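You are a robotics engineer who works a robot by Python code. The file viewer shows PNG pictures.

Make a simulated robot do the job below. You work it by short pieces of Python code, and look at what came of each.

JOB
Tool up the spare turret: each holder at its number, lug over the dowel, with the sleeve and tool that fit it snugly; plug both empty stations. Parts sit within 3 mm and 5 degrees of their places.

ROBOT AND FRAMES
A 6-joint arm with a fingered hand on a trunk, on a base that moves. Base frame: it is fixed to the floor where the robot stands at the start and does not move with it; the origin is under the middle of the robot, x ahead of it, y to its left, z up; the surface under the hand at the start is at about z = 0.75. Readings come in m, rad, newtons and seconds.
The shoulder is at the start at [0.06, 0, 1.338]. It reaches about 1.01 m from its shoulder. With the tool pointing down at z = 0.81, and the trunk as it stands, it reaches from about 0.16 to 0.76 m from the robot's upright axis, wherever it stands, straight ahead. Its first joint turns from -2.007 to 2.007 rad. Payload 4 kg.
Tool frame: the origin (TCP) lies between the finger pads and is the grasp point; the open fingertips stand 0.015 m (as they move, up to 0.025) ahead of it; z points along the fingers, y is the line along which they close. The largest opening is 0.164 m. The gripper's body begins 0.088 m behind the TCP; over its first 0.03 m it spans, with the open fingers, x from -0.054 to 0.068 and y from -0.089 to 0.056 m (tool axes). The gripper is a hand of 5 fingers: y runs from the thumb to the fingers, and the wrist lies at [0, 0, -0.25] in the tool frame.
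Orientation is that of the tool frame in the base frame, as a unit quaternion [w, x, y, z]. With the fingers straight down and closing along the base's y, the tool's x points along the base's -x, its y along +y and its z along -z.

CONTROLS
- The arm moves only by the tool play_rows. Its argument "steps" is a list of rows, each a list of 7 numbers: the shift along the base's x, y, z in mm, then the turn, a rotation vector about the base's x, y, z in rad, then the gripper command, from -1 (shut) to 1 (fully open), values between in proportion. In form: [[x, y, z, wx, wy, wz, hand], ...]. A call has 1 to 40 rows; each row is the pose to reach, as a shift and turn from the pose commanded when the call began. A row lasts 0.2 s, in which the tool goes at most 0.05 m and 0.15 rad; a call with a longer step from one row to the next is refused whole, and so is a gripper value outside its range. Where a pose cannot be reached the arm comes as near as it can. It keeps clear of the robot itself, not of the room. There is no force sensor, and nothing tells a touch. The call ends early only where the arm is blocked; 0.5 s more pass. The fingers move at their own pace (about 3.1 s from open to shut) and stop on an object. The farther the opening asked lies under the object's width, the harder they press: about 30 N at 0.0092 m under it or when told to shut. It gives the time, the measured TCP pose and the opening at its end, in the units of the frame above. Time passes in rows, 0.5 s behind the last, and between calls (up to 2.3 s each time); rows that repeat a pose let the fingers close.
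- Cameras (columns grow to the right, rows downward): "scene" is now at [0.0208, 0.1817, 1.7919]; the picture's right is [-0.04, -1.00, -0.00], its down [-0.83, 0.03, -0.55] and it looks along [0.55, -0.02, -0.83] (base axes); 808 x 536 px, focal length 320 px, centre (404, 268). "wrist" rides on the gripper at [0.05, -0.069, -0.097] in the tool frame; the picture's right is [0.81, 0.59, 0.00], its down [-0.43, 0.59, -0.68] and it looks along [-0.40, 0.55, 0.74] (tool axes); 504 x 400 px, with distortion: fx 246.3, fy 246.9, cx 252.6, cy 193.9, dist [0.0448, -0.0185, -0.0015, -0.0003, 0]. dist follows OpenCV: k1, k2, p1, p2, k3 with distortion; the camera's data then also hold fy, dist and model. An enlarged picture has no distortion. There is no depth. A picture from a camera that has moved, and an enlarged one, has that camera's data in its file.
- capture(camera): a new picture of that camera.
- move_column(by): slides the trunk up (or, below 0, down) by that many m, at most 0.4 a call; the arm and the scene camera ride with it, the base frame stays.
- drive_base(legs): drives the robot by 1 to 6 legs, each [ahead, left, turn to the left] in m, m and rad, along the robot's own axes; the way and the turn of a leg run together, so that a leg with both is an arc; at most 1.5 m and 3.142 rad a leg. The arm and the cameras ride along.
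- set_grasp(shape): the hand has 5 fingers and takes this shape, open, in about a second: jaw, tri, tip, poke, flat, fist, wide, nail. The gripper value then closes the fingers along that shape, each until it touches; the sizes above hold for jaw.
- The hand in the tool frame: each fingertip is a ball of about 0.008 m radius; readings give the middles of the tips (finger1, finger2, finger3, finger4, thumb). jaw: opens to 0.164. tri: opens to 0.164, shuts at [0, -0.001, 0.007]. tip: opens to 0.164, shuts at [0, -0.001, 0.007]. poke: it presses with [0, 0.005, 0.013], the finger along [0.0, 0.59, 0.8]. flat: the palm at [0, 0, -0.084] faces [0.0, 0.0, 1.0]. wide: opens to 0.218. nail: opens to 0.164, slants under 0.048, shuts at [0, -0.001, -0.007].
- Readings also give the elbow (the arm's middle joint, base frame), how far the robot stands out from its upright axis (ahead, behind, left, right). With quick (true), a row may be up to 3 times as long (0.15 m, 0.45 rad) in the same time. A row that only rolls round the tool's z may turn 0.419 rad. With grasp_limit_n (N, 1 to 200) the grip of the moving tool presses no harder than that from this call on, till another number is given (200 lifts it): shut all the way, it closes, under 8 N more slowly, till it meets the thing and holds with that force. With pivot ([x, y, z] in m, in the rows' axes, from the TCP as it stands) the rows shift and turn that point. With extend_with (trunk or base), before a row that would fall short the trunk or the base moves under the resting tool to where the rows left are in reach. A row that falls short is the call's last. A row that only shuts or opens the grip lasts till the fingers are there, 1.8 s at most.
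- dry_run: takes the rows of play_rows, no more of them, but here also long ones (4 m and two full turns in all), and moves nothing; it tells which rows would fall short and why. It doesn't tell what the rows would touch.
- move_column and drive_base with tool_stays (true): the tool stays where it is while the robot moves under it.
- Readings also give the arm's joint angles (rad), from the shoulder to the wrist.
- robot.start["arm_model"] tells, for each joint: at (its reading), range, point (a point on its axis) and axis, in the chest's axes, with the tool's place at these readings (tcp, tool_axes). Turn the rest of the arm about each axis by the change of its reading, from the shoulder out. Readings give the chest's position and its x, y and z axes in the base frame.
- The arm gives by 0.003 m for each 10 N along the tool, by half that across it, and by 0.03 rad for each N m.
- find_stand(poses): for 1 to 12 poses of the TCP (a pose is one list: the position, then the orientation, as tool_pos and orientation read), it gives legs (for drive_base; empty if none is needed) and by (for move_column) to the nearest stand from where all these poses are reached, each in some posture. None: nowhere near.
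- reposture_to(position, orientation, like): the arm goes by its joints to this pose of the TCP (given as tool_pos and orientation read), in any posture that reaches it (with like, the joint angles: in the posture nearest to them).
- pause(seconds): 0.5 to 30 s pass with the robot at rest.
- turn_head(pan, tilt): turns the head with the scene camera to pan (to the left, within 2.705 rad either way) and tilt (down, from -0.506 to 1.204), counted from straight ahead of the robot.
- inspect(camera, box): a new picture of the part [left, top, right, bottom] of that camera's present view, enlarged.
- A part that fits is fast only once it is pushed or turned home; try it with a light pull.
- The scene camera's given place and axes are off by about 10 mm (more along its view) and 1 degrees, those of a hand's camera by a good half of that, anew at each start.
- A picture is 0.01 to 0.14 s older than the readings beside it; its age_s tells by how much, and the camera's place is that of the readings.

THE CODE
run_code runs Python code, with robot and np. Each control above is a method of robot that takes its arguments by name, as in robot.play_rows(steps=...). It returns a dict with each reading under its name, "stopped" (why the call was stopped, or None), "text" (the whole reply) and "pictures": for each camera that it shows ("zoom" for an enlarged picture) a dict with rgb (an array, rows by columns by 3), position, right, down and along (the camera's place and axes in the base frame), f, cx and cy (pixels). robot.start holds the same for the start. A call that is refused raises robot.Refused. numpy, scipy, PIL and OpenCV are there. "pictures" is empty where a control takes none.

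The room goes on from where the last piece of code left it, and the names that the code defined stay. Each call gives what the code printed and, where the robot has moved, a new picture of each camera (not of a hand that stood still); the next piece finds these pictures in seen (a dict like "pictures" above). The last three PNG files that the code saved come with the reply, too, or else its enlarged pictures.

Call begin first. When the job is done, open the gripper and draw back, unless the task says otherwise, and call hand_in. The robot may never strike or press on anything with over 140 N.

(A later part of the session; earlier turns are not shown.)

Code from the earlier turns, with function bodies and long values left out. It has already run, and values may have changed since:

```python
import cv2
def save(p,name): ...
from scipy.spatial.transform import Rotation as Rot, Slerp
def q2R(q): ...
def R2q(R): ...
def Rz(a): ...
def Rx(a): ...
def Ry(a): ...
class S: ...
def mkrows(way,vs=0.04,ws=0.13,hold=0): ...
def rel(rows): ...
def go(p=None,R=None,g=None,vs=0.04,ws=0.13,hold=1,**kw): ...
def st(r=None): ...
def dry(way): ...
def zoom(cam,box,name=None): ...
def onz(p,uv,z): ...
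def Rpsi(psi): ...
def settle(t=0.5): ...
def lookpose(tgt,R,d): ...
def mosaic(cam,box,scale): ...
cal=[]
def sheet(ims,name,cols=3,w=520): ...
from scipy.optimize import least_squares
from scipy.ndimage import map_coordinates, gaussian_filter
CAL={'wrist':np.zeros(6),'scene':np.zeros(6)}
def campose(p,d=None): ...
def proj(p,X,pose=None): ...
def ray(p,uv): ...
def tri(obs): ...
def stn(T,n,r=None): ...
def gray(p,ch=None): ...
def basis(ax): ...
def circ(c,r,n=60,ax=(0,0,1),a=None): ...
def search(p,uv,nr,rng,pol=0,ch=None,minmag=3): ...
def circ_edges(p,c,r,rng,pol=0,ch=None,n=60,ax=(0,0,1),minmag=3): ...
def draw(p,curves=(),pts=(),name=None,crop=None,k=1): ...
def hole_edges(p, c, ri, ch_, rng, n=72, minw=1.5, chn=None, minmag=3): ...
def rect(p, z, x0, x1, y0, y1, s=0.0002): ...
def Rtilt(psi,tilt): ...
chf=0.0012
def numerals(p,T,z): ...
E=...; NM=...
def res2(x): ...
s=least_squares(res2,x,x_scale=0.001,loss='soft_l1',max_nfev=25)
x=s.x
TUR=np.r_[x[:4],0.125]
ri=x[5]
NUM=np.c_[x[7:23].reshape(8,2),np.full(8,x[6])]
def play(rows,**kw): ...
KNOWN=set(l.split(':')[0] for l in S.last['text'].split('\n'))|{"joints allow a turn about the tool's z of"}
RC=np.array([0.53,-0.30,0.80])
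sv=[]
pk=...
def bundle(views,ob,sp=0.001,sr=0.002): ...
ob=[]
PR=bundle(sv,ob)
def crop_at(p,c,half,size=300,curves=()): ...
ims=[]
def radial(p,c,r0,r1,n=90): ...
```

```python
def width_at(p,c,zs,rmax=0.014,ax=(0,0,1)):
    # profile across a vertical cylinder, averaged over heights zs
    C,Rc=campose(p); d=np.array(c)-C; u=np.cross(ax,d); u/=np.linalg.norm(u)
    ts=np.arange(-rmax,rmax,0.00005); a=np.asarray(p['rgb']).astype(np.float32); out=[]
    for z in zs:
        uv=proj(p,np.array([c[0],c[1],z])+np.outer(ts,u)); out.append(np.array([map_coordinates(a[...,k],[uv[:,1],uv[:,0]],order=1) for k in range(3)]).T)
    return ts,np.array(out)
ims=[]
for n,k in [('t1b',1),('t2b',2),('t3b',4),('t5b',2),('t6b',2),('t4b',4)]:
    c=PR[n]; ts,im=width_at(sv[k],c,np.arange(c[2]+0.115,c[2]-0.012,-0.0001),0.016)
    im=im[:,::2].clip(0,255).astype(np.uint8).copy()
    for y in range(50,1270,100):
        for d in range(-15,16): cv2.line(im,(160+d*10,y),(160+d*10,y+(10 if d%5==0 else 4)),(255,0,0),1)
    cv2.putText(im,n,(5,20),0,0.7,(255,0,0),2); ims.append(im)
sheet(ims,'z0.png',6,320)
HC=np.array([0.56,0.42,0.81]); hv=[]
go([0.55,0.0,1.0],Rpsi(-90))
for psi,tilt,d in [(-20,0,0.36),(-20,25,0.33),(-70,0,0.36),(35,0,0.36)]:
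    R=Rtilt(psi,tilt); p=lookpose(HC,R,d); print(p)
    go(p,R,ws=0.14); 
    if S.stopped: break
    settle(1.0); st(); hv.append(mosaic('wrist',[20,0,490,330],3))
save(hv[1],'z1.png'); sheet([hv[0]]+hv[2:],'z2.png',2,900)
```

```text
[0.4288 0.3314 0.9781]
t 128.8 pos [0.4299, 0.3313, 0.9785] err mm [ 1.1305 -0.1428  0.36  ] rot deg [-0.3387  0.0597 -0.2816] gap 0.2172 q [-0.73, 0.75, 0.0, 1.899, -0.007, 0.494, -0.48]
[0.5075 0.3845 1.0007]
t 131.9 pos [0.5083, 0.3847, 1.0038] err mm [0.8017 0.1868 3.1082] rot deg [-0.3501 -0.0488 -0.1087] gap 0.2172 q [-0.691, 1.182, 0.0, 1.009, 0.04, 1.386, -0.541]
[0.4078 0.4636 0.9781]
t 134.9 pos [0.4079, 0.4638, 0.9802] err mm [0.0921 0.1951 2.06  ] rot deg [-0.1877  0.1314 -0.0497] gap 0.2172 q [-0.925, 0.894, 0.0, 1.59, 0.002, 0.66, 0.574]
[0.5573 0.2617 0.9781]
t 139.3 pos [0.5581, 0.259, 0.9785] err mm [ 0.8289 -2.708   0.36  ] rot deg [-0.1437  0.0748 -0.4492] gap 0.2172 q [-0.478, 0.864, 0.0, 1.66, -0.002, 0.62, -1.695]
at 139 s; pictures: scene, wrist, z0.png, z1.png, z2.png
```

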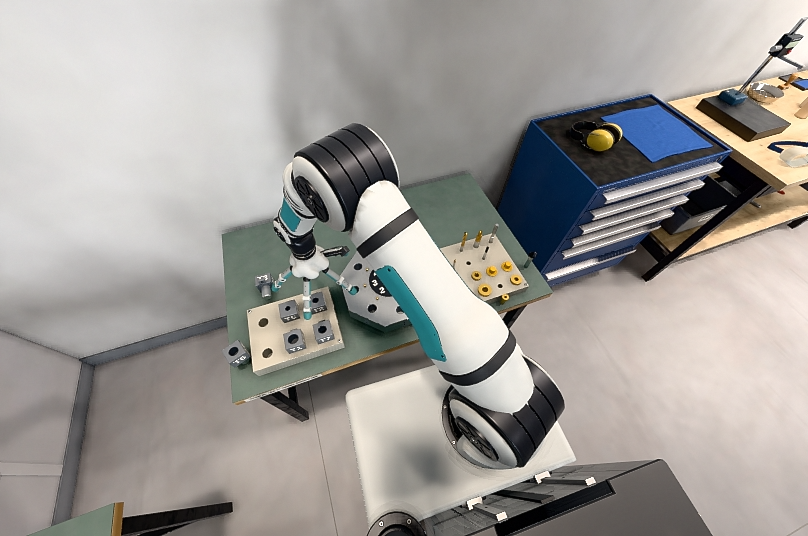

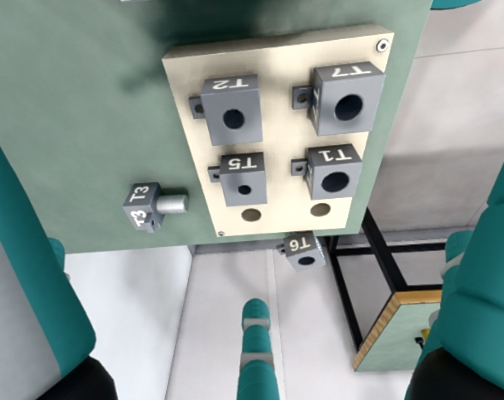

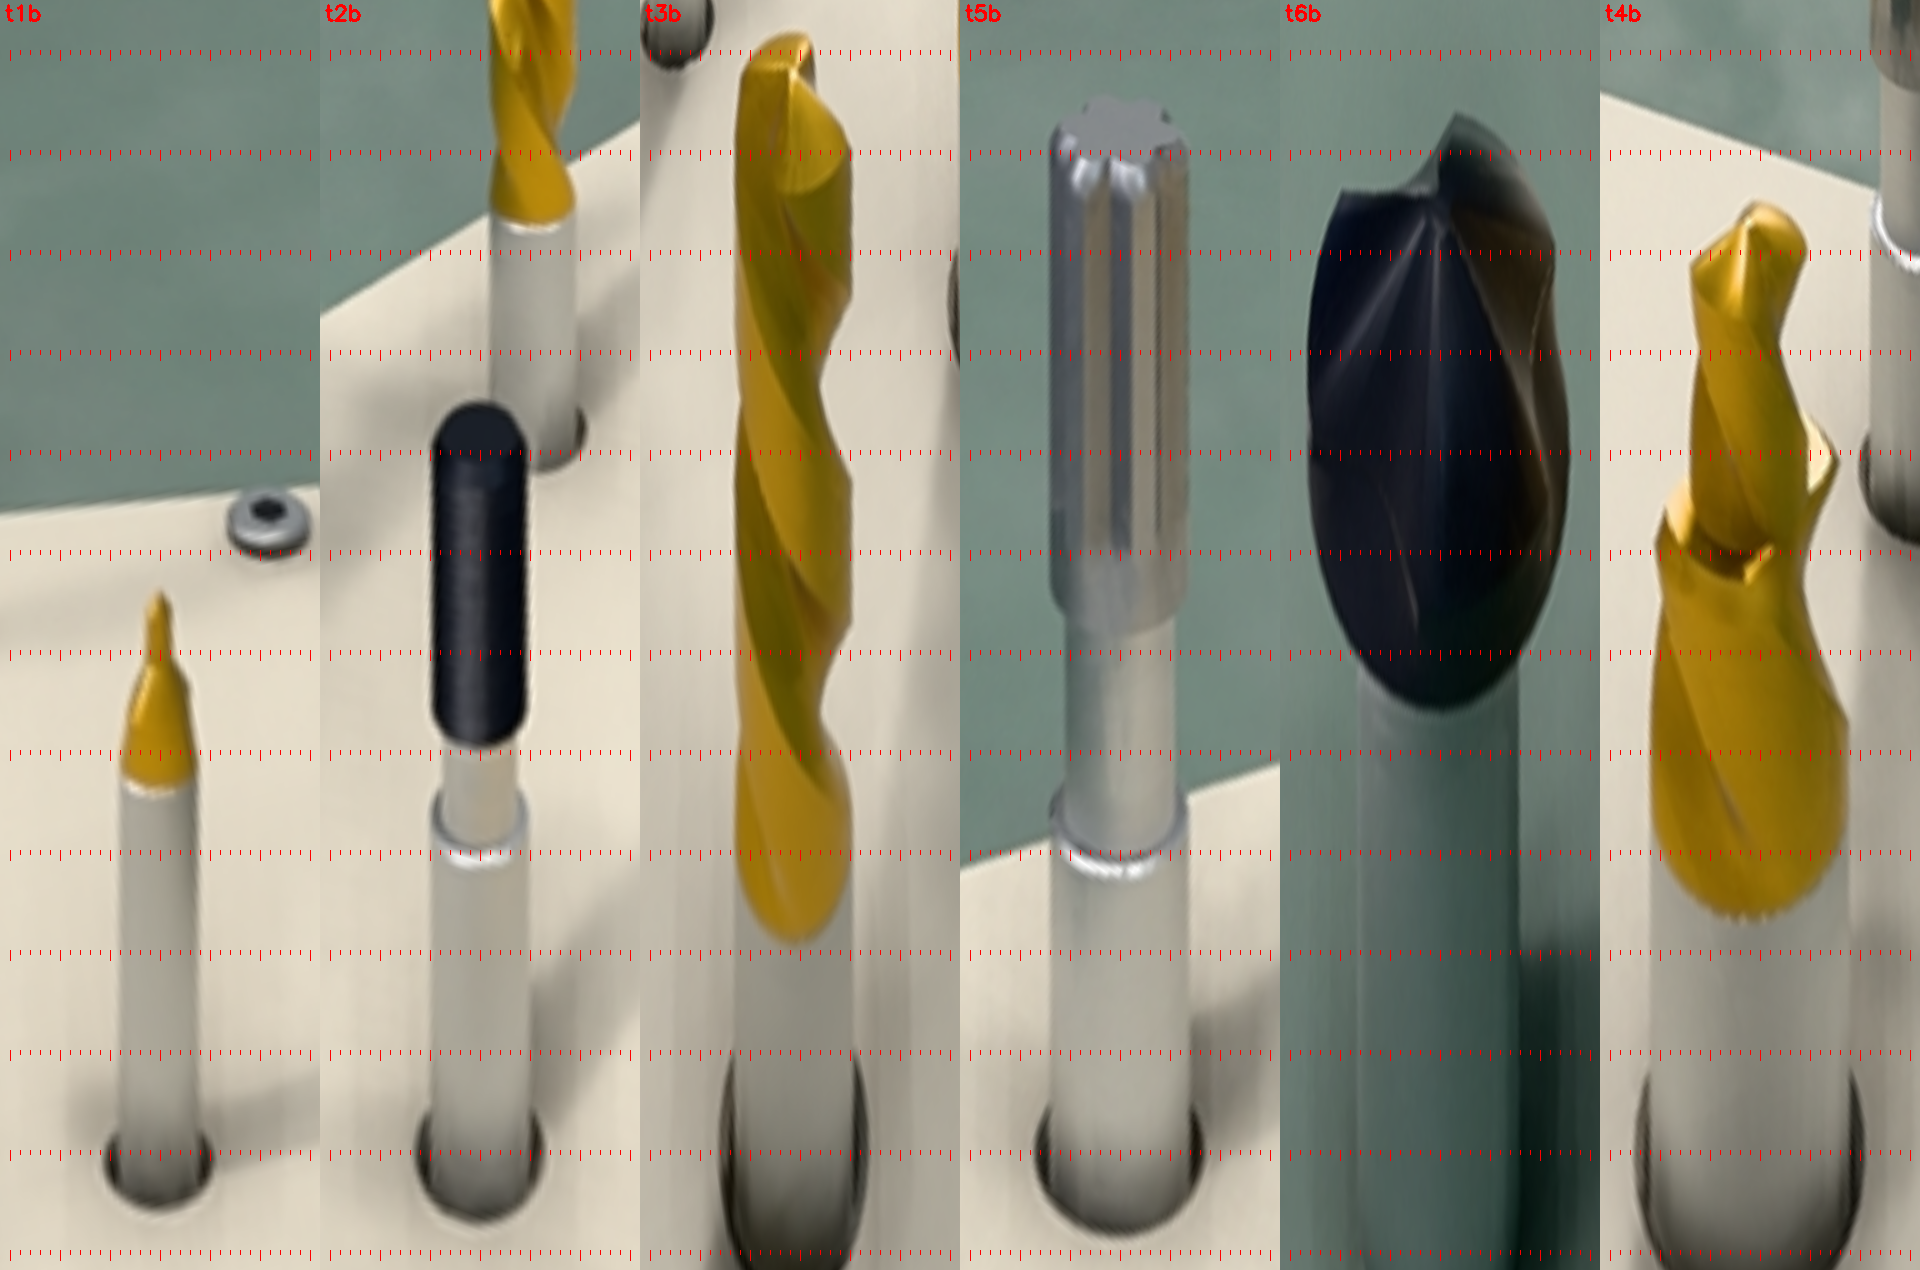

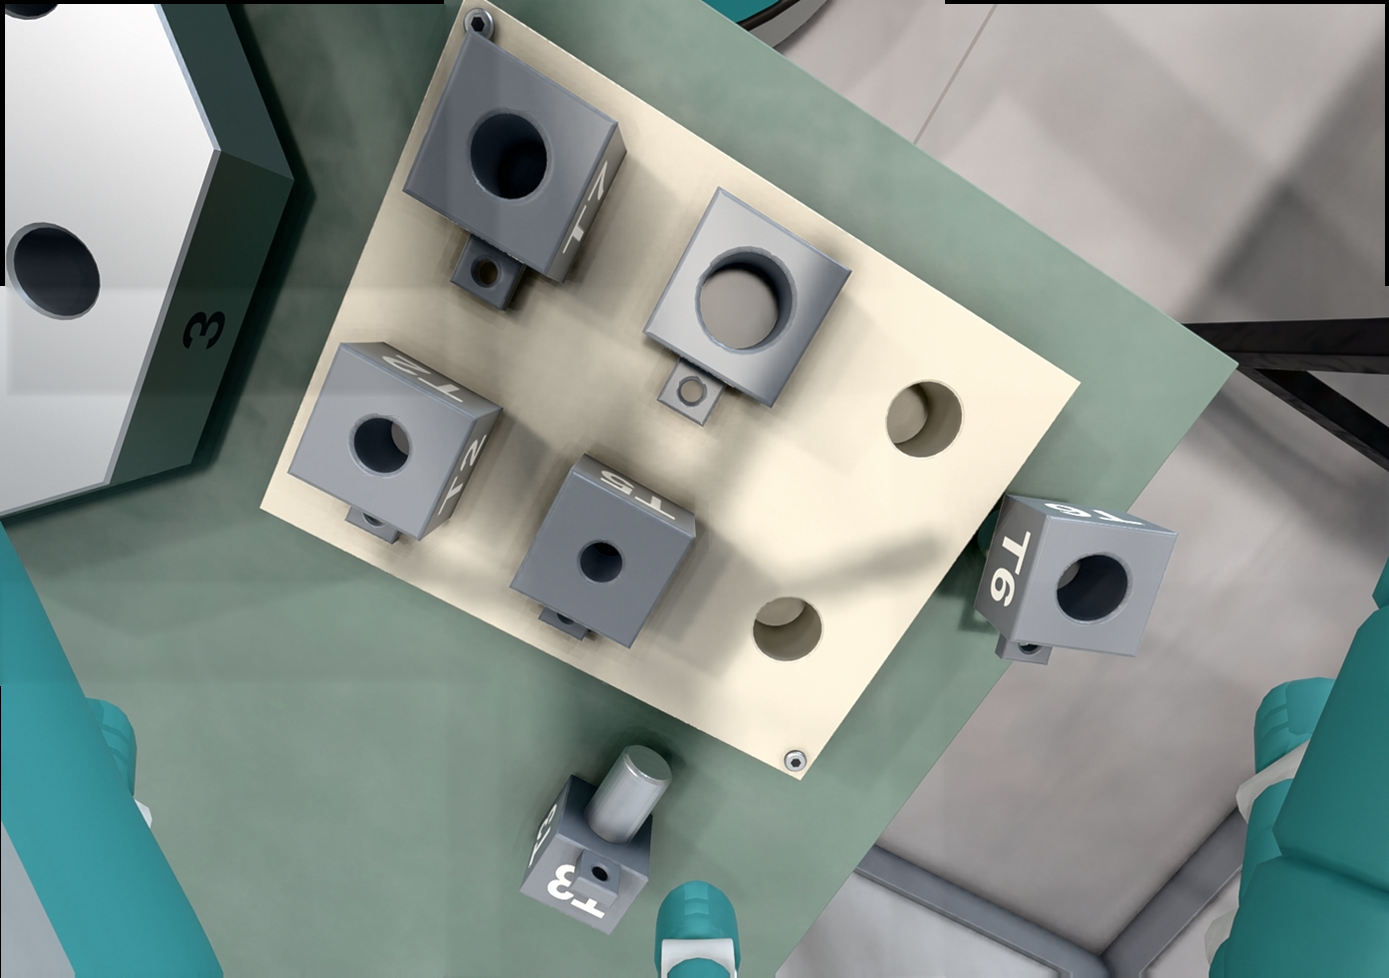

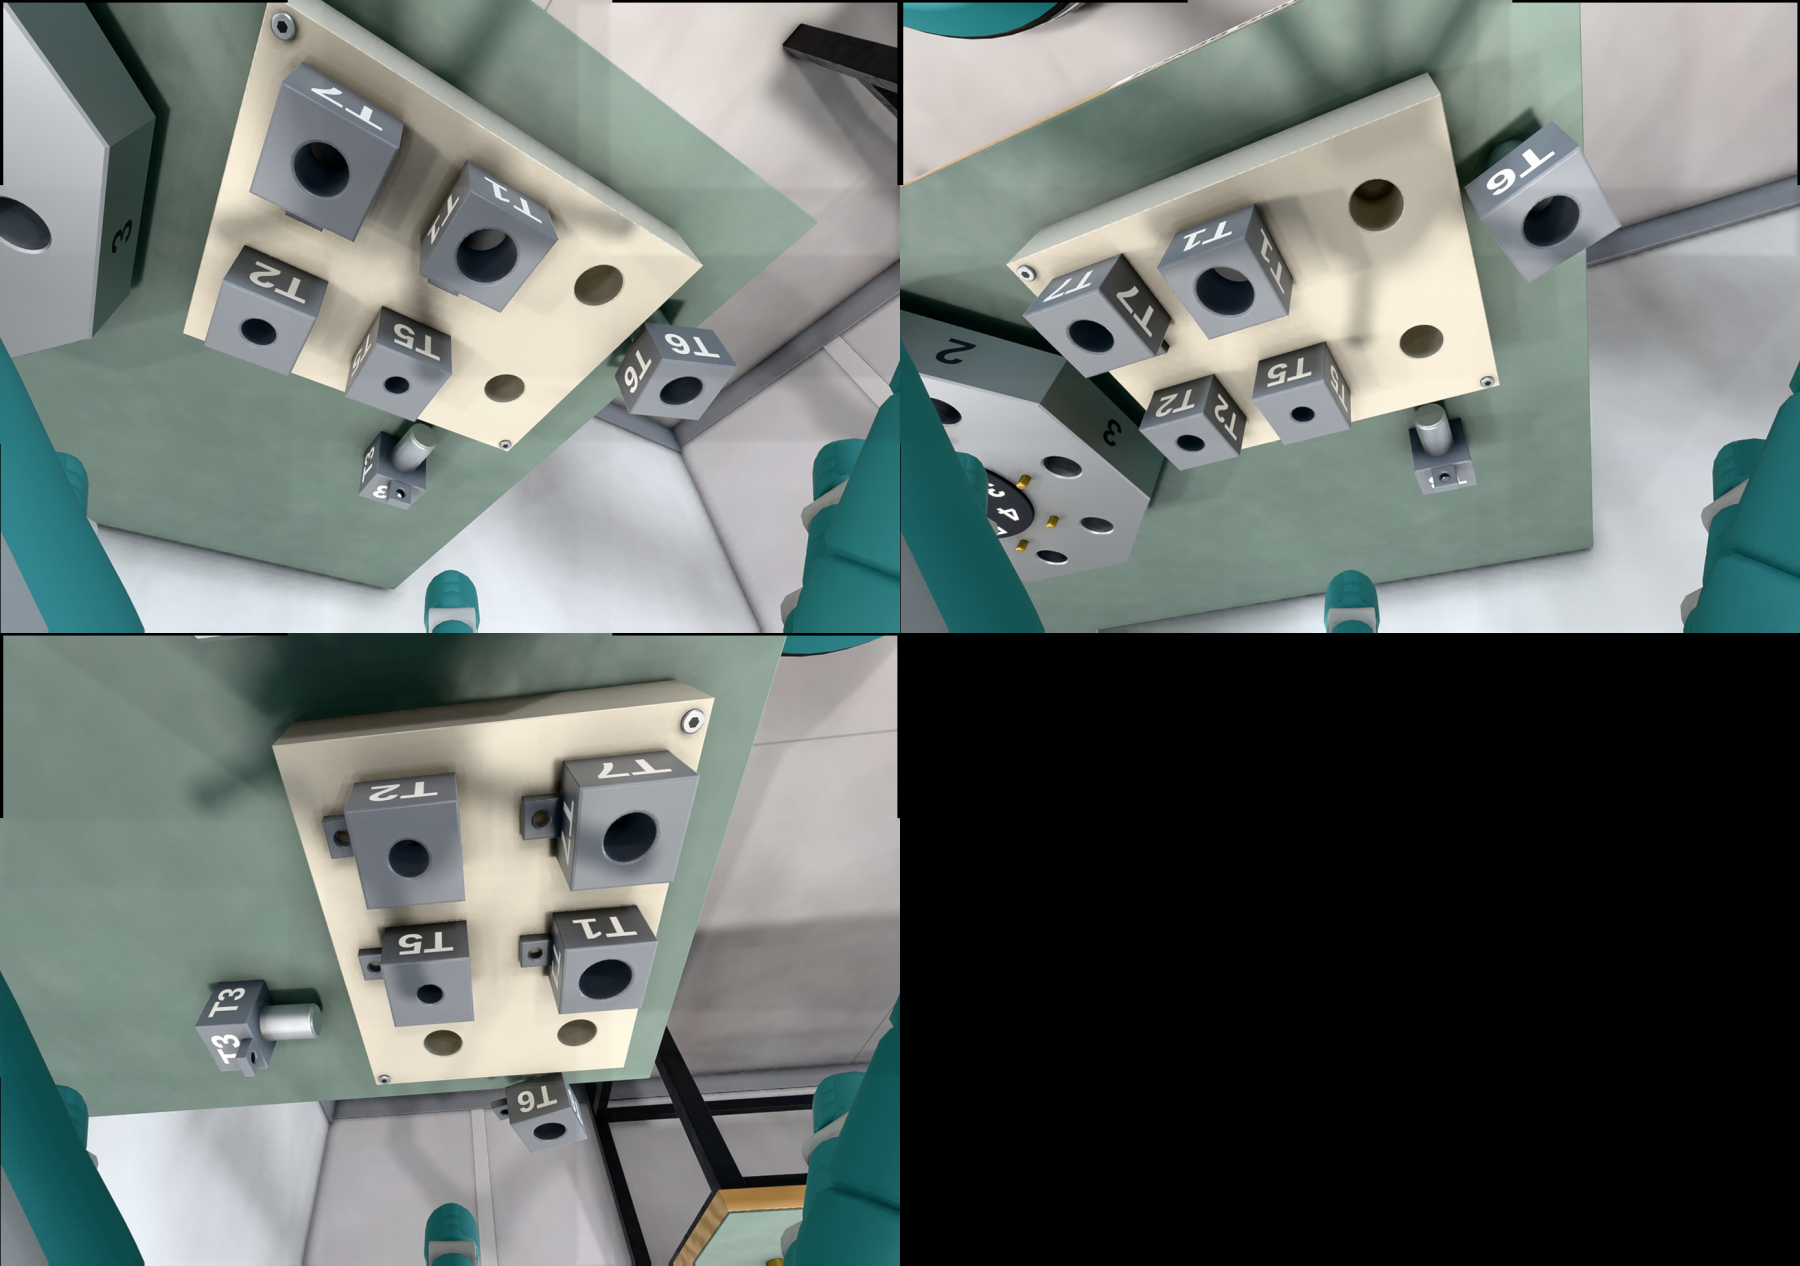

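```python
pk=[dict(T7=(321,168),T1=(486,255),T2=(259,331),T5=(396,385),T6=(681,391),h1=(598,285),h2=(504,388),sc1=(284,26),sc2=(505,445),cBR=(183,333),cFL=(703,265),cBL=(506,451),tab=(817,220),
 T7a=(281,82),T7b=(402,148),T7c=(355,241),T7d=(249,191),T5a=(363,339),T5b=(451,370),T5c=(417,422),T5d=(346,397),T6a=(667,356),T6b=(735,364),T6c=(702,419),T6d=(636,415),T3s=(423,437),T3a=(385,480),T3b=(427,494),T3c=(406,510),T3d=(359,494),T3l=(401,494)),
dict(T7=(508,155),T1=(744,299),T2=(380,446),T5=(601,562),T6=(1093,588),h1=(924,419),h2=(787,629),sc1=(479,23),sc2=(795,762),cBR=(260,507),cFL=(1081,382),cBL=(801,780),tab=(1238,364),
 T7a=(471,31),T7b=(617,122),T7c=(560,281),T7d=(403,189),T5a=(573,469),T5b=(695,537),T5c=(630,647),T5d=(510,586),T6a=(1045,513),T6b=(1178,533),T6c=(1136,657),T6d=(1008,641),T7l=(485,272),T1l=(692,391),T7la=(450,280),T7lb=(505,309),T1la=(658,400),T1lb=(704,426),T3s=(648,764),T3a=(546,836),T3b=(648,879),T3c=(610,935),T3d=(520,893),T3l=(600,873)),
dict(T7=(1091,336),T1=(1225,291),T2=(1191,443),T5=(1302,414),T6=(1551,221),h1=(1376,205),h2=(1421,341),sc1=(1026,273),sc2=(1487,382),cFL=(1441,95),cBL=(1499,384),
 T7a=(1024,315),T7b=(1101,283),T7c=(1152,352),T7d=(1088,378),T5a=(1252,398),T5b=(1333,380),T5c=(1350,427),T5d=(1281,444),T6a=(1480,212),T6b=(1578,149),T6c=(1621,226),T6d=(1529,282),T3s=(1430,415),T3a=(1414,464),T3b=(1475,456),T3c=(1477,485),T3d=(1421,495),T3l=(1444,478)),
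dict(T7=(629,836),T1=(605,979),T2=(409,858),T5=(430,994),T6=(549,1131),h1=(577,1033),h2=(443,1043),sc1=(692,721),sc2=(384,1079),cBR=(272,745),cFL=(624,1067),cBL=(376,1085),tab=(649,1077),
 T7a=(698,772),T7b=(673,881),T7c=(572,891),T7d=(579,784),T5a=(469,955),T5b=(473,1021),T5c=(395,1027),T5d=(381,963),T7l=(541,819),T1l=(535,953),T7la=(523,798),T7lb=(523,840),T1la=(521,940),T1lb=(521,967),T3a=(246,1019),T3d=(195,1024))]
ob=[]
for k,d in enumerate(pk):
    s_=hv[k]['rgb'].shape[1]/900; j={0:0,2:1,3:2}.get(k)
    for n,(u,v) in d.items(): ob.append((k,n,np.array([u,v],float) if k==1 else np.array([u-j%2*900,v-j//2*633])*s_))
PH=bundle(hv,ob)
for n in ['T1','T2','T5','T6','T7','h1','h2','T7l','T1l']: print(n,radial(hv[1],PH[n],0.002,0.026))
for n in ['T7','T5','T6']: print(n,[round(1000*np.linalg.norm(PH[n+a]-PH[n+b]),1) for a,b in ['ab','bc','cd','da']])
```

```text
T1 [0.461  0.3789 0.8389] [0.4 1.3 0.4 1.1]
T1l [0.4993 0.3818 0.8061] [0.5 0.6]
T1la [0.5096 0.372  0.8044] [0.4 0.4]
T1lb [0.5082 0.3936 0.806 ] [0. 0.]
T2 [0.5765 0.294  0.8393] [1.9 1.8 0.6 0.8]
T3a [0.7195 0.4432 0.797 ] [18.4 11.7  7.4  1.3]
T3b [0.722  0.5006 0.7934] [9.3 2.9 1. ]
T3c [0.7568 0.4975 0.8017] [0.8 0.5 0.8]
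T3d [0.7584 0.4437 0.8004] [1.  3.3 3.5 1.4]
T3l [0.7157 0.4689 0.8149] [0.2 0.5 0.8]
T3s [0.6754 0.4687 0.773 ] [2.3 1.3 0.8]
T5 [0.5709 0.3856 0.8396] [1.1 0.9 0.5 0.6]
T5a [0.5461 0.3575 0.8379] [21.3  1.9  1.   0.4]
T5b [0.5433 0.4114 0.8391] [ 7.   1.1 13.1  0.8]
T5c [0.5957 0.4145 0.8395] [3.2 0.6 1.8 1.1]
T5d [0.5989 0.3607 0.8394] [2.9 0.7 4.7 1.4]
T6 [0.4748 0.5593 0.8327] [0.7 0.6 0.3 0.5]
T6a [0.4607 0.5244 0.8301] [6.6 2.5 1.2]
T6b [0.4398 0.571  0.8339] [5.3 1.6 1.4]
T6c [0.4875 0.5944 0.8339] [5.2 0.6 0.6]
T6d [0.5101 0.5468 0.8332] [8.4 4.6 1. ]
T7 [0.4665 0.2871 0.8391] [1.9 0.2 0.6 1.4]
T7a [0.4421 0.2589 0.8385] [0.8 3.3 0.3 1.5]
T7b [0.4372 0.3139 0.8376] [3.6 6.1 1.7 0.6]
T7c [0.4907 0.3172 0.8384] [ 2.8 11.8  7.4  0.6]
T7d [0.4952 0.2619 0.8384] [0.1 1.3 3.6 0.6]
T7l [0.5049 0.2897 0.8075] [0.1 0.1]
T7la [0.5151 0.279  0.8049] [0. 0.]
T7lb [0.5131 0.3023 0.8049] [0.8 0.7]
cBL [0.6281 0.5298 0.7969] [2.5 0.7 0.7 1.4]
cBR [0.6441 0.2499 0.7976] [0.5 0.4 0.3]
cFL [0.4082 0.5166 0.7982] [0.8 0.2 1.5 0.8]
h1 [0.4556 0.4713 0.797 ] [0.3 0.1 0.4 0.7]
h2 [0.5657 0.4778 0.7967] [0.6 0.2 0.4 0.8]
sc1 [0.4326 0.2466 0.8006] [1.6 1.5 0.4 2.2]
sc2 [0.62   0.5204 0.7992] [0.2 0.5 0.  0.7]
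tab [0.3479 0.5994 0.7452] [0.3 0.5 0.2]
T1 [(np.float64(26.7), 1.0), (np.float64(32.0), 4.4), (np.float64(34.3), 3.2), (np.float64(35.1), 3.7), (np.float64(35.6), 3.5), (np.float64(36.4), 2.9)]
T2 [(np.float64(20.4), 11.2), (np.float64(23.9), 2.5)]
T5 [(np.float64(16.6), 6.8)]
T6 [(np.float64(28.3), 9.4)]
T7 [(np.float64(24.9), 5.2), (np.float64(25.7), 7.2), (np.float64(28.3), 2.0)]
h1 [(np.float64(32.0), 10.6)]
h2 [(np.float64(31.9), 10.8)]
T7l [(np.float64(9.0), 2.8), (np.float64(10.4), 1.6), (np.float64(11.5), 3.8), (np.float64(22.3), 1.4), (np.float64(24.1), 1.3), (np.float64(27.4), 1.1)]
T1l [(np.float64(8.9), 3.2), (np.float64(12.0), 6.6), (np.float64(20.6), 3.8), (np.float64(23.6), 2.3)]
T7 [np.float64(55.3), np.float64(53.5), np.float64(55.4), np.float64(53.2)]
T5 [np.float64(54.0), np.float64(52.4), np.float64(53.9), np.float64(53.0)]
T6 [np.float64(51.1), np.float64(53.1), np.float64(52.7), np.float64(54.3)]
at 139 s; pictures: none, as the robot has not moved
```

```python
ZD=NUM[0,2]
im=rect(cal[8],ZD,TUR[0]-0.07,TUR[0]+0.07,TUR[1]-0.07,TUR[1]+0.07,0.0001)
print('disc',radial(cal[8],[TUR[0],TUR[1],ZD],0.055,0.075,200))
acc=np.median([rect(c,ZD,TUR[0]-0.07,TUR[0]+0.07,TUR[1]-0.07,TUR[1]+0.07,0.0001).mean(2) for c in [cal[i] for i in (0,1,2,3,4,5,6,7,8,10,11)]],0)
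I,J=np.mgrid[:acc.shape[0],:acc.shape[1]]; rr=np.hypot(I-700,J-700)
bw=((acc>125)&(rr<635)&(rr>200)).astype(np.uint8)
cs,_=cv2.findContours(bw,cv2.RETR_LIST,cv2.CHAIN_APPROX_NONE)
g=gaussian_filter(acc,3); gi,gj=np.gradient(g)
NX=[];NN=[]
for c in cs:
    for j,i in c[::18,0]:
        n=np.array([gi[i,j],gj[i,j],0]); n/=np.linalg.norm(n)  # toward dark, in base axes
        NX.append([TUR[0]+0.07-i*1e-4+n[0]*5e-5,TUR[1]+0.07-j*1e-4+n[1]*5e-5,ZD]); NN.append(n)
NX=np.array(NX);NN=np.array(NN); print(len(NX))
# dowels and octagon
ims=[]
for k in (0,1,6,14):
    c=cal[k]; C,_=campose(c); n=min(range(1,9),key=lambda n:np.linalg.norm(stn(TUR,n)-C)); d=stn(TUR,n,0.0865)
    q=crop_at(c,d+[0,0,0.005],0.014,450); ims.append(draw(q,[circ(d,0.004),circ(d+[0,0,0.009],0.004),circ(d+[0,0,0.010],0.003)]))
def octa(a,z): 
    return np.array([[TUR[0]+a/np.cos(np.pi/8)*np.cos(TUR[3]+np.pi/8+k*np.pi/4),TUR[1]+a/np.cos(np.pi/8)*np.sin(TUR[3]+np.pi/8+k*np.pi/4),z] for k in range(8)])
sheet(ims,'z0.png',4,450)
draw(cal[13],[octa(0.165,TUR[2]),octa(0.165,0.75),circ([TUR[0],TUR[1],ZD],0.068)],proj(cal[13],NX),'z1.png',k=1.5)
ims=[]
for n,k in [('T1',1),('T7',1),('T5',0),('T1',0),('T7',3),('T2',3)]: ims.append(crop_at(hv[k],PH[n]+[0.01,0,-0.02],0.055,600)['rgb'])
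sheet(ims,'z2.png',3,600)
```

```text
disc [(np.float64(139.3), 17.6)]
395
at 139 s; pictures: z0.png, z1.png, z2.png
```

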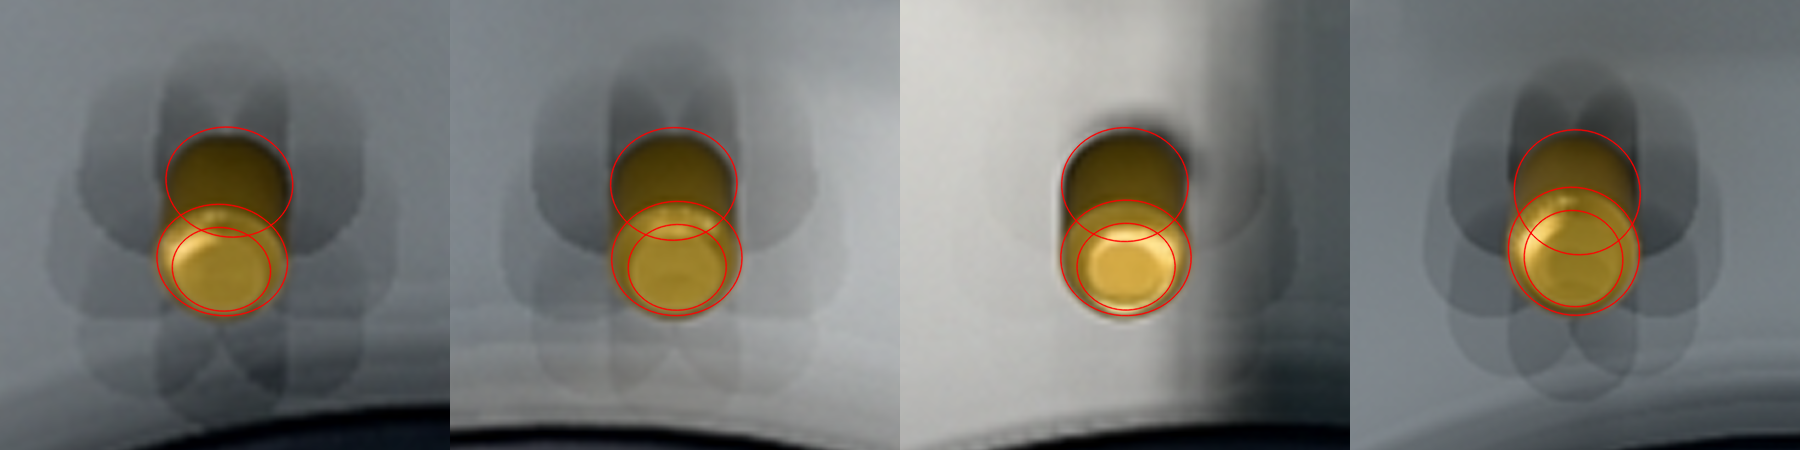

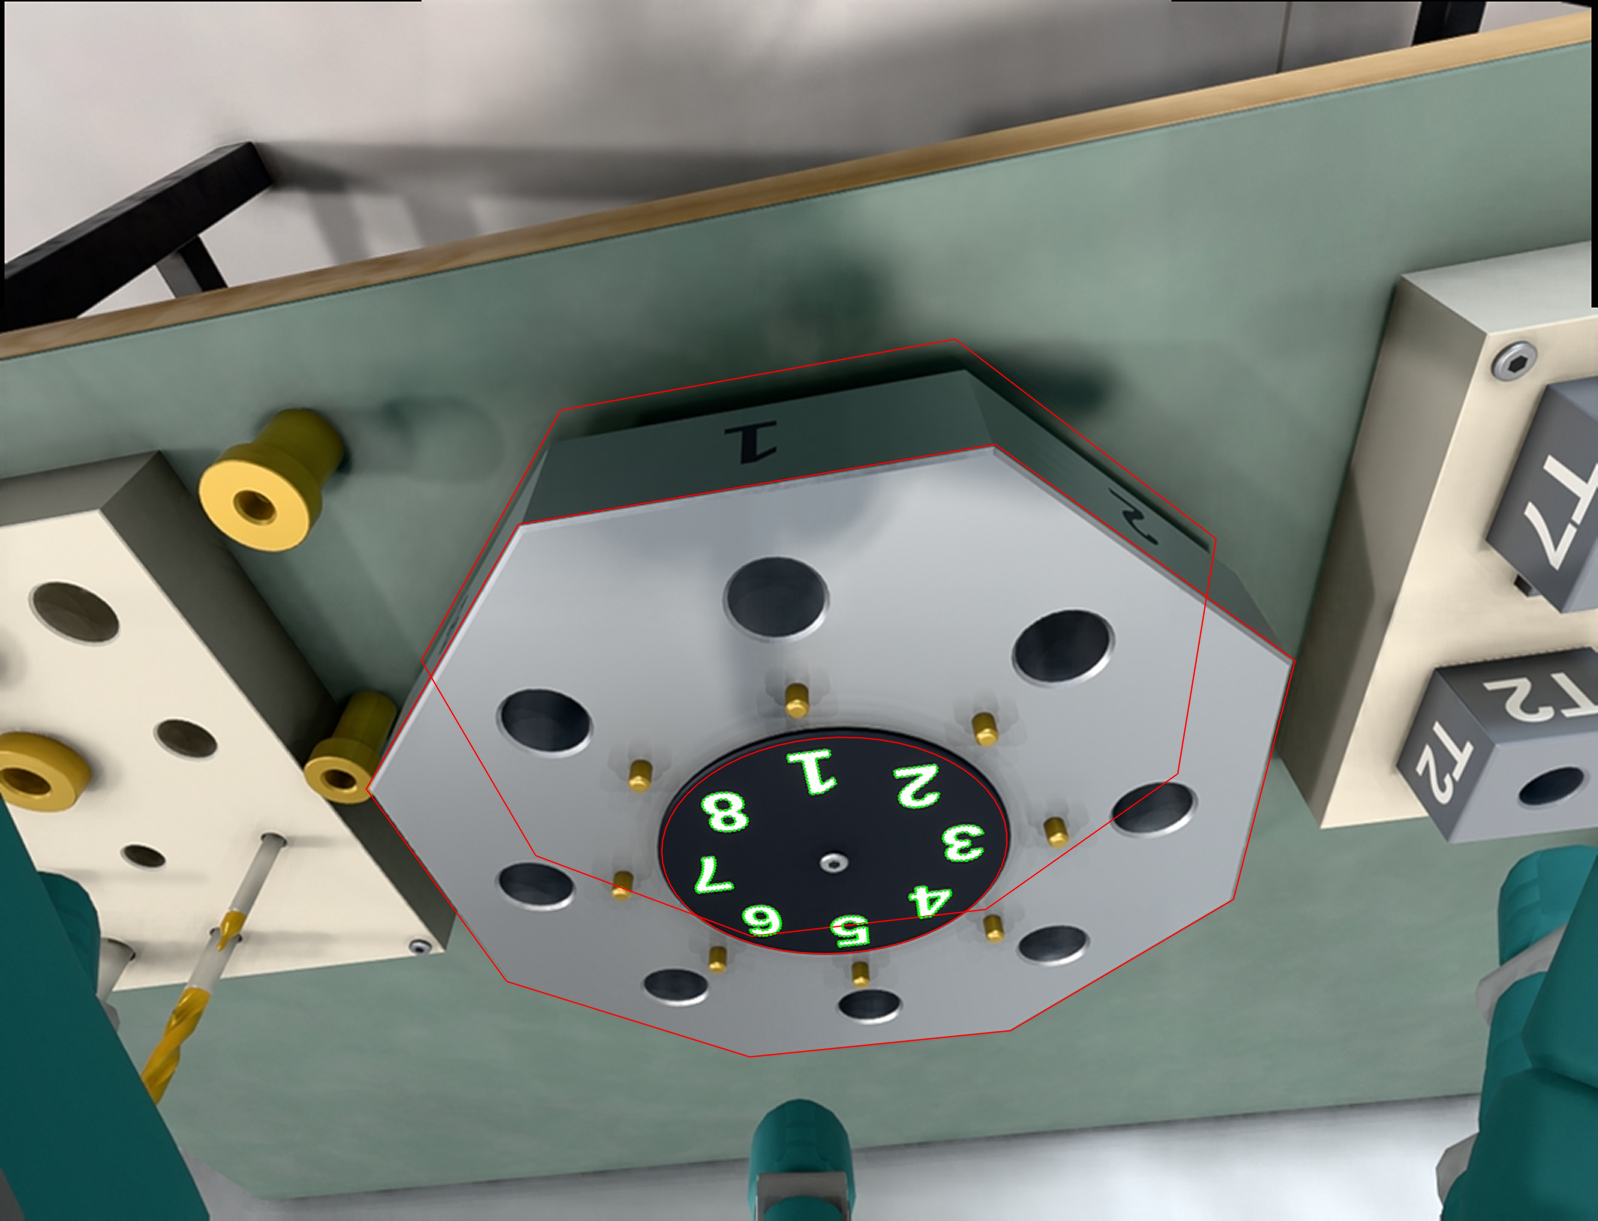

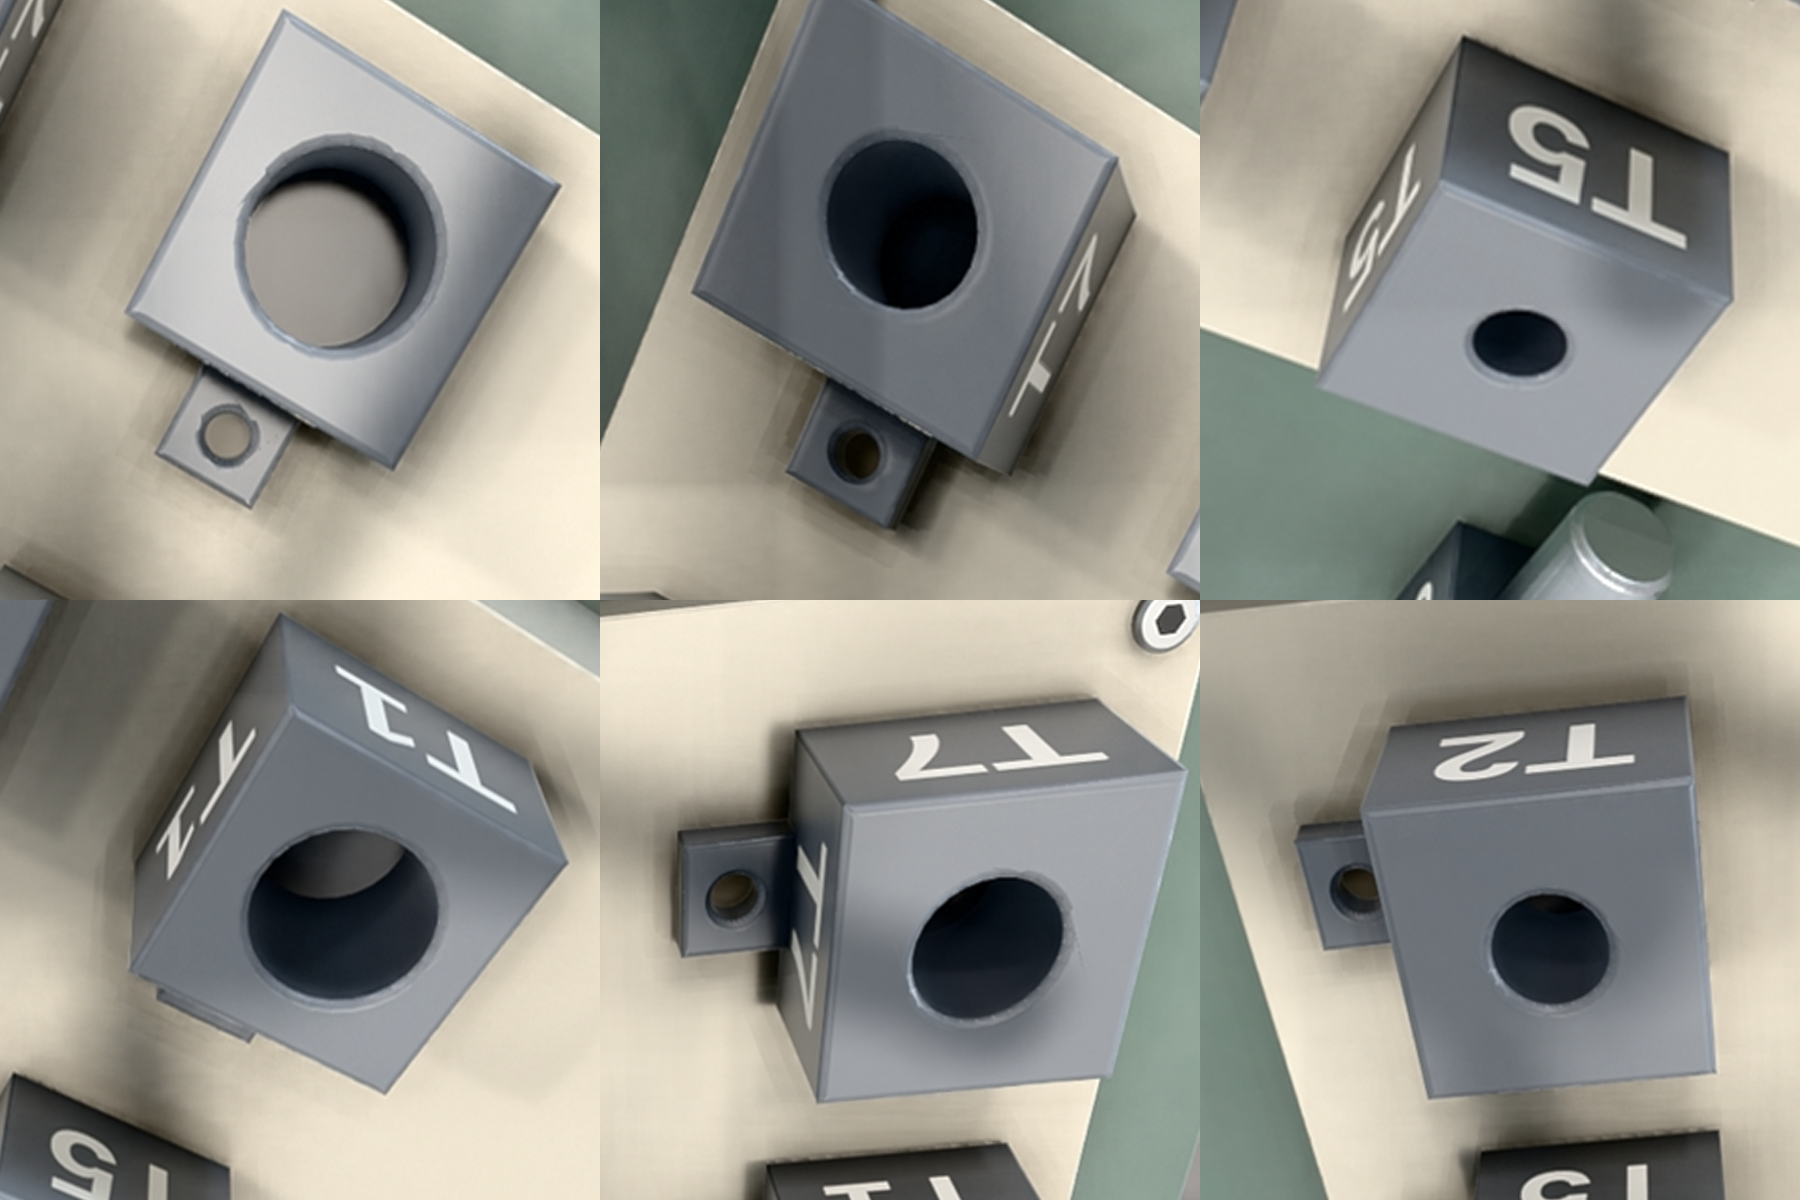

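```python
def T4(R,p):
    M=np.eye(4);M[:3,:3]=R;M[:3,3]=p;return M
def app(M,X): return np.asarray(X)@M[:3,:3].T+M[:3,3]
def dT(x): return T4(Rot.from_rotvec(x[3:6]).as_matrix(),x[:3])
inv=np.linalg.inv
def camT(p): C,Rc=campose(p); return T4(Rc,C)
# an edge set: list of (X, tangent, outward hint, polarity, channel, weight), in the model's frame
def e_circ(c,r,n,pol,ch,w=1,sel=None,ax=(0,0,1)):
    a=np.linspace(0,2*np.pi,n,endpoint=False); X=circ(c,r,a=a,ax=ax); O=(X-c)/r; Tn=np.cross(ax,O)
    if sel is not None: m=sel(X,O); X,O,Tn=X[m],O[m],Tn[m]
    return (X,Tn,O,pol,ch,w)
def e_line(A,B,O,pol,ch,w=1,step=0.0015,m=0.002):
    A=np.array(A,float);B=np.array(B,float);L=np.linalg.norm(B-A); t=np.arange(m,L-m+1e-9,step)/L
    return (A+np.outer(t,B-A),np.tile((B-A)/L,(len(t),1)),np.tile(O,(len(t),1)).astype(float),pol,ch,w)
def e_cyl(c,r,z0,z1,C,pol,ch,w=1,step=0.001,m=0.0005):
    d=C[:2]-np.array(c[:2]);D=np.linalg.norm(d)
    if D<r*1.05: return []
    a0=np.arctan2(d[1],d[0]);b=np.arccos(r/D); out=[]
    for s in(-1,1):
        O=np.array([np.cos(a0+s*b),np.sin(a0+s*b),0]);P=np.r_[c[:2],0]+r*O
        out.append(e_line(P+[0,0,z0],P+[0,0,z1],O,pol,ch,w,step,m))
    return out
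def e_hole(c,ri,cf,C,n=60,ch=None,w=1):
    c=np.array(c,float)
    def sel(X,O):
        v=C-X; return (v[:,2]-(v*O).sum(1))/np.linalg.norm(v,axis=1)>0.45
    return e_circ(c-[0,0,cf],ri,n,1,ch,w,sel)
def m_turret(C,skip=()):
    E=[(NX,np.cross([0,0,1],NN),NN,-1,None,1)]
    for n in range(1,9):
        if n in skip: continue
        E.append(e_hole(stn(TUR,n),ri,chf,C,w=1))
        E+=e_cyl(stn(TUR,n,0.086),0.004,TUR[2]+0.002,TUR[2]+0.009,C,-1,'y',0.7)
    return E
def teal(p):
    if 'teal' not in p:
        a=gaussian_filter(np.asarray(p['rgb']).astype(np.float32),(1,1,0))
        m=((a[...,0]<0.62*a[...,1])&(a[...,2]>0.8*a[...,1])&(a[...,2]<1.25*a[...,1])&(a[...,1]>35)).astype(np.uint8)
        p['teal']=cv2.dilate(cv2.morphologyEx(m,cv2.MORPH_OPEN,np.ones((5,5))),np.ones((13,13)))>0
    return p['teal']
def measure(p,M,E,rng,mask=None,minmag=2.5):
    out=[];H,W=p['rgb'].shape[:2];C,Rc=ps=campose(p)
    for X,Tn,O,pol,ch,w in E:
        if len(X)==0: continue
        Xw=app(M,X); uv=proj(p,Xw,ps); t=proj(p,app(M,X+Tn*1e-4),ps)-uv; o=proj(p,app(M,X+O*1e-4),ps)-uv
        nr=np.stack([t[:,1],-t[:,0]],1);nr/=np.linalg.norm(nr,axis=1)[:,None]+1e-12; nr*=np.where((nr*o).sum(1)<0,-1,1)[:,None]
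        e,ok=search(p,uv,nr,rng,pol,ch,minmag); ok&=((Xw-C)@Rc[:,2])>0.02
        i=np.clip(e[:,1],0,H-1).astype(int);j=np.clip(e[:,0],0,W-1).astype(int)
        ok&=~teal(p)[i,j]
        if mask is not None: ok&=~mask[i,j]
        out.append((X[ok],e[ok],nr[ok],np.full(ok.sum(),w)))
    return [np.concatenate(v) for v in zip(*out)]
def track(views,M,model,rngs=(8,4,2.5),sig=(0.003,)*3+(0.03,)*3,masks=None,org=(0,0,0),verbose=True,minmag=2.5):
    # fit the pose M (model -> world) to one or more views; sig: prior about the start
    if isinstance(views,dict): views=[views]; masks=[masks]
    masks=masks or [None]*len(views)
    O=T4(np.eye(3),org); M0=M.copy(); x=np.zeros(6); sig=np.array(sig); F=lambda x:M0@O@dT(x)@inv(O)
    for rng in rngs:
        M=F(x); ms=[measure(p,M,model(app(inv(M),campose(p)[0])),rng*p['f']/740,mk,minmag) for p,mk in zip(views,masks)]; pss=[campose(p) for p in views]
        def rs(x,prior=True):
            M=F(x); r=[((proj(p,app(M,X),ps)-e)*nr).sum(1)*w*740/p['f'] for p,ps,(X,e,nr,w) in zip(views,pss,ms)]
            return np.concatenate(r)
        fs=max(0.5,rng/5)
        def rr(x):
            r=rs(x); return np.r_[np.sign(r)*fs*np.sqrt(np.log1p((r/fs)**2))/1.5,x/sig]
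        s=least_squares(rr,x,x_scale=np.r_[[1e-3]*3,[1e-2]*3]); x=s.x
    r=rs(x); sd=np.sqrt(np.diag(inv(s.jac.T@s.jac)))
    S.ms=ms; S.inl=np.abs(r)<1
    if verbose: print('  fit n',len(r),'inl',int(S.inl.sum()),'med %.2f'%np.median(np.abs(r)),'d',np.round(x[:3]*1000,2),np.round(np.degrees(x[3:]),2),'sd',np.round(sd[:3]*1000,2),np.round(np.degrees(sd[3:]),2))
    return F(x)
def locate(p,mask=None,skip=(),rngs=(10,5,2.5),verbose=True,sp=0.0012,sr=0.003):
    # correct the picture's camera pose against the turret
    p.pop('fix',None); C,Rc=campose(p)
    M=track(p,np.eye(4),lambda C:m_turret(C,skip),rngs,(sp,)*3+(sr,)*3,mask,org=C,verbose=verbose)
    Mi=inv(M); p['fix']=np.r_[app(Mi,C)-C,Rot.from_matrix(Mi[:3,:3]).as_rotvec()]
    return p['fix']
HA,HH,HB=0.027,0.042,0.0008
BORE={'T1':0.0162,'T2':0.0102,'T3':0.0202,'T5':0.0082,'T6':0.0142,'T7':0.0127}
TXT={}
def m_holder(name,lug=True,bottom=True,a=None,h=None,b=None):
    # frame: origin in the middle of the head's underside, x toward the lug, z up
    a=a or HA;h=h or HH;b=b or HB
    def f(C):
        E=[]; hw=np.array([a,a,h/2]); c0=np.array([0,0,h/2]); I=np.eye(3); Cc=C-c0
        for i in range(3):
            for j in range(i+1,3):
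                k=3-i-j
                for si in(-1,1):
                    for sj in(-1,1):
                        if j==2 and sj<0 and not bottom: continue
                        vi=si*Cc[i]>hw[i];vj=sj*Cc[j]>hw[j]
                        if vi==vj: continue
                        P1=si*hw[i]*I[i]+sj*(hw[j]-b)*I[j];P2=si*(hw[i]-b)*I[i]+sj*hw[j]*I[j]
                        bev=(si*I[i]+sj*I[j])@(Cc-P1)>0
                        P=(P2 if bev else P1) if vi else (P1 if bev else P2)
                        O=sj*I[j] if vi else si*I[i]
                        E.append(e_line(c0+P-hw[k]*I[k],c0+P+hw[k]*I[k],O,0,'c',0.7))
        if C[2]>h: E.append(e_hole([0,0,h],BORE[name],0.0015,C,90))
        if name in TXT:
            for k in range(4):
                Rk=Rz(90*k)
                if (Rk[:,0]@C-a)/np.linalg.norm(C-c0)>0.15:
                    X,O=TXT[name]; 
                    if k==0: m=X[:,2]>0.016; X,O=X[m],O[m]
                    E.append((X@Rk.T,np.cross([1,0,0],O)@Rk.T,O@Rk.T,-1,None,1))
        return E
    return f
def c_holder(M,name=None):
    sq=lambda z,a=HA:np.array([[a,a,z],[-a,a,z],[-a,-a,z],[a,-a,z]])
    c=[sq(0),sq(HH),circ([0,0,-0.045],0.015),circ([0.039,0,0.009],0.0045)]
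    if name: c.append(circ([0,0,HH-0.0015],BORE[name]))
    return [app(M,x) for x in c]
def pose_str(M):
    return 'p %s tilt(x,y) %s yaw %.2f'%(np.round(M[:3,3]*1000,2),np.round(np.degrees(M[:2,2]),2),np.degrees(np.arctan2(M[1,0],M[0,0])))
HP={}
for n in ['T1','T2','T5','T7','T6']:
    M=T4(Rz(3.3 if n!='T6' else 24.5),PH[n]-[0,0,HH])
    HP[n]=track(hv,M,m_holder(n),(6,4,2.5)); print(n,pose_str(HP[n]))
draw(hv[1],sum([c_holder(HP[n],n) for n in HP],[]),name='z0.png',k=1.5,crop=(250,0,1250,750))
draw(hv[0],sum([c_holder(HP[n],n) for n in HP],[]),name='z1.png',k=1.5,crop=(250,0,1250,750))
```

```text
fit n 895 inl 874 med 0.28 d [0.23 0.38 2.11] [-0.06  0.24  0.11] sd [0.11 0.12 0.09] [0.22 0.19 0.17]
T1 p [461.23 379.33 799.02] tilt(x,y) [0.23 0.08] yaw 3.41
  fit n 1011 inl 936 med 0.30 d [-0.29  0.17  1.72] [0.23 0.42 0.25] sd [0.11 0.12 0.1 ] [0.2  0.19 0.15]
T2 p [576.21 294.15 799.03] tilt(x,y) [ 0.43 -0.21] yaw 3.55
  fit n 980 inl 967 med 0.25 d [0.08 0.23 1.15] [0.03 0.42 0.14] sd [0.11 0.12 0.1 ] [0.2  0.2  0.18]
T5 p [570.98 385.85 798.8 ] tilt(x,y) [ 0.42 -0.  ] yaw 3.44
  fit n 956 inl 889 med 0.33 d [0.27 0.7  2.16] [ 0.26  0.09 -0.22] sd [0.11 0.11 0.08] [0.19 0.18 0.16]
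T7 p [466.71 287.77 799.26] tilt(x,y) [ 0.11 -0.26] yaw 3.08
  fit n 861 inl 813 med 0.27 d [-0.3  -0.77  1.86] [-0.53  0.34  0.25] sd [0.13 0.18 0.11] [0.28 0.23 0.21]
T6 p [474.89 558.43 792.57] tilt(x,y) [0.09 0.62] yaw 24.75
at 139 s; pictures: z0.png, z1.png
```

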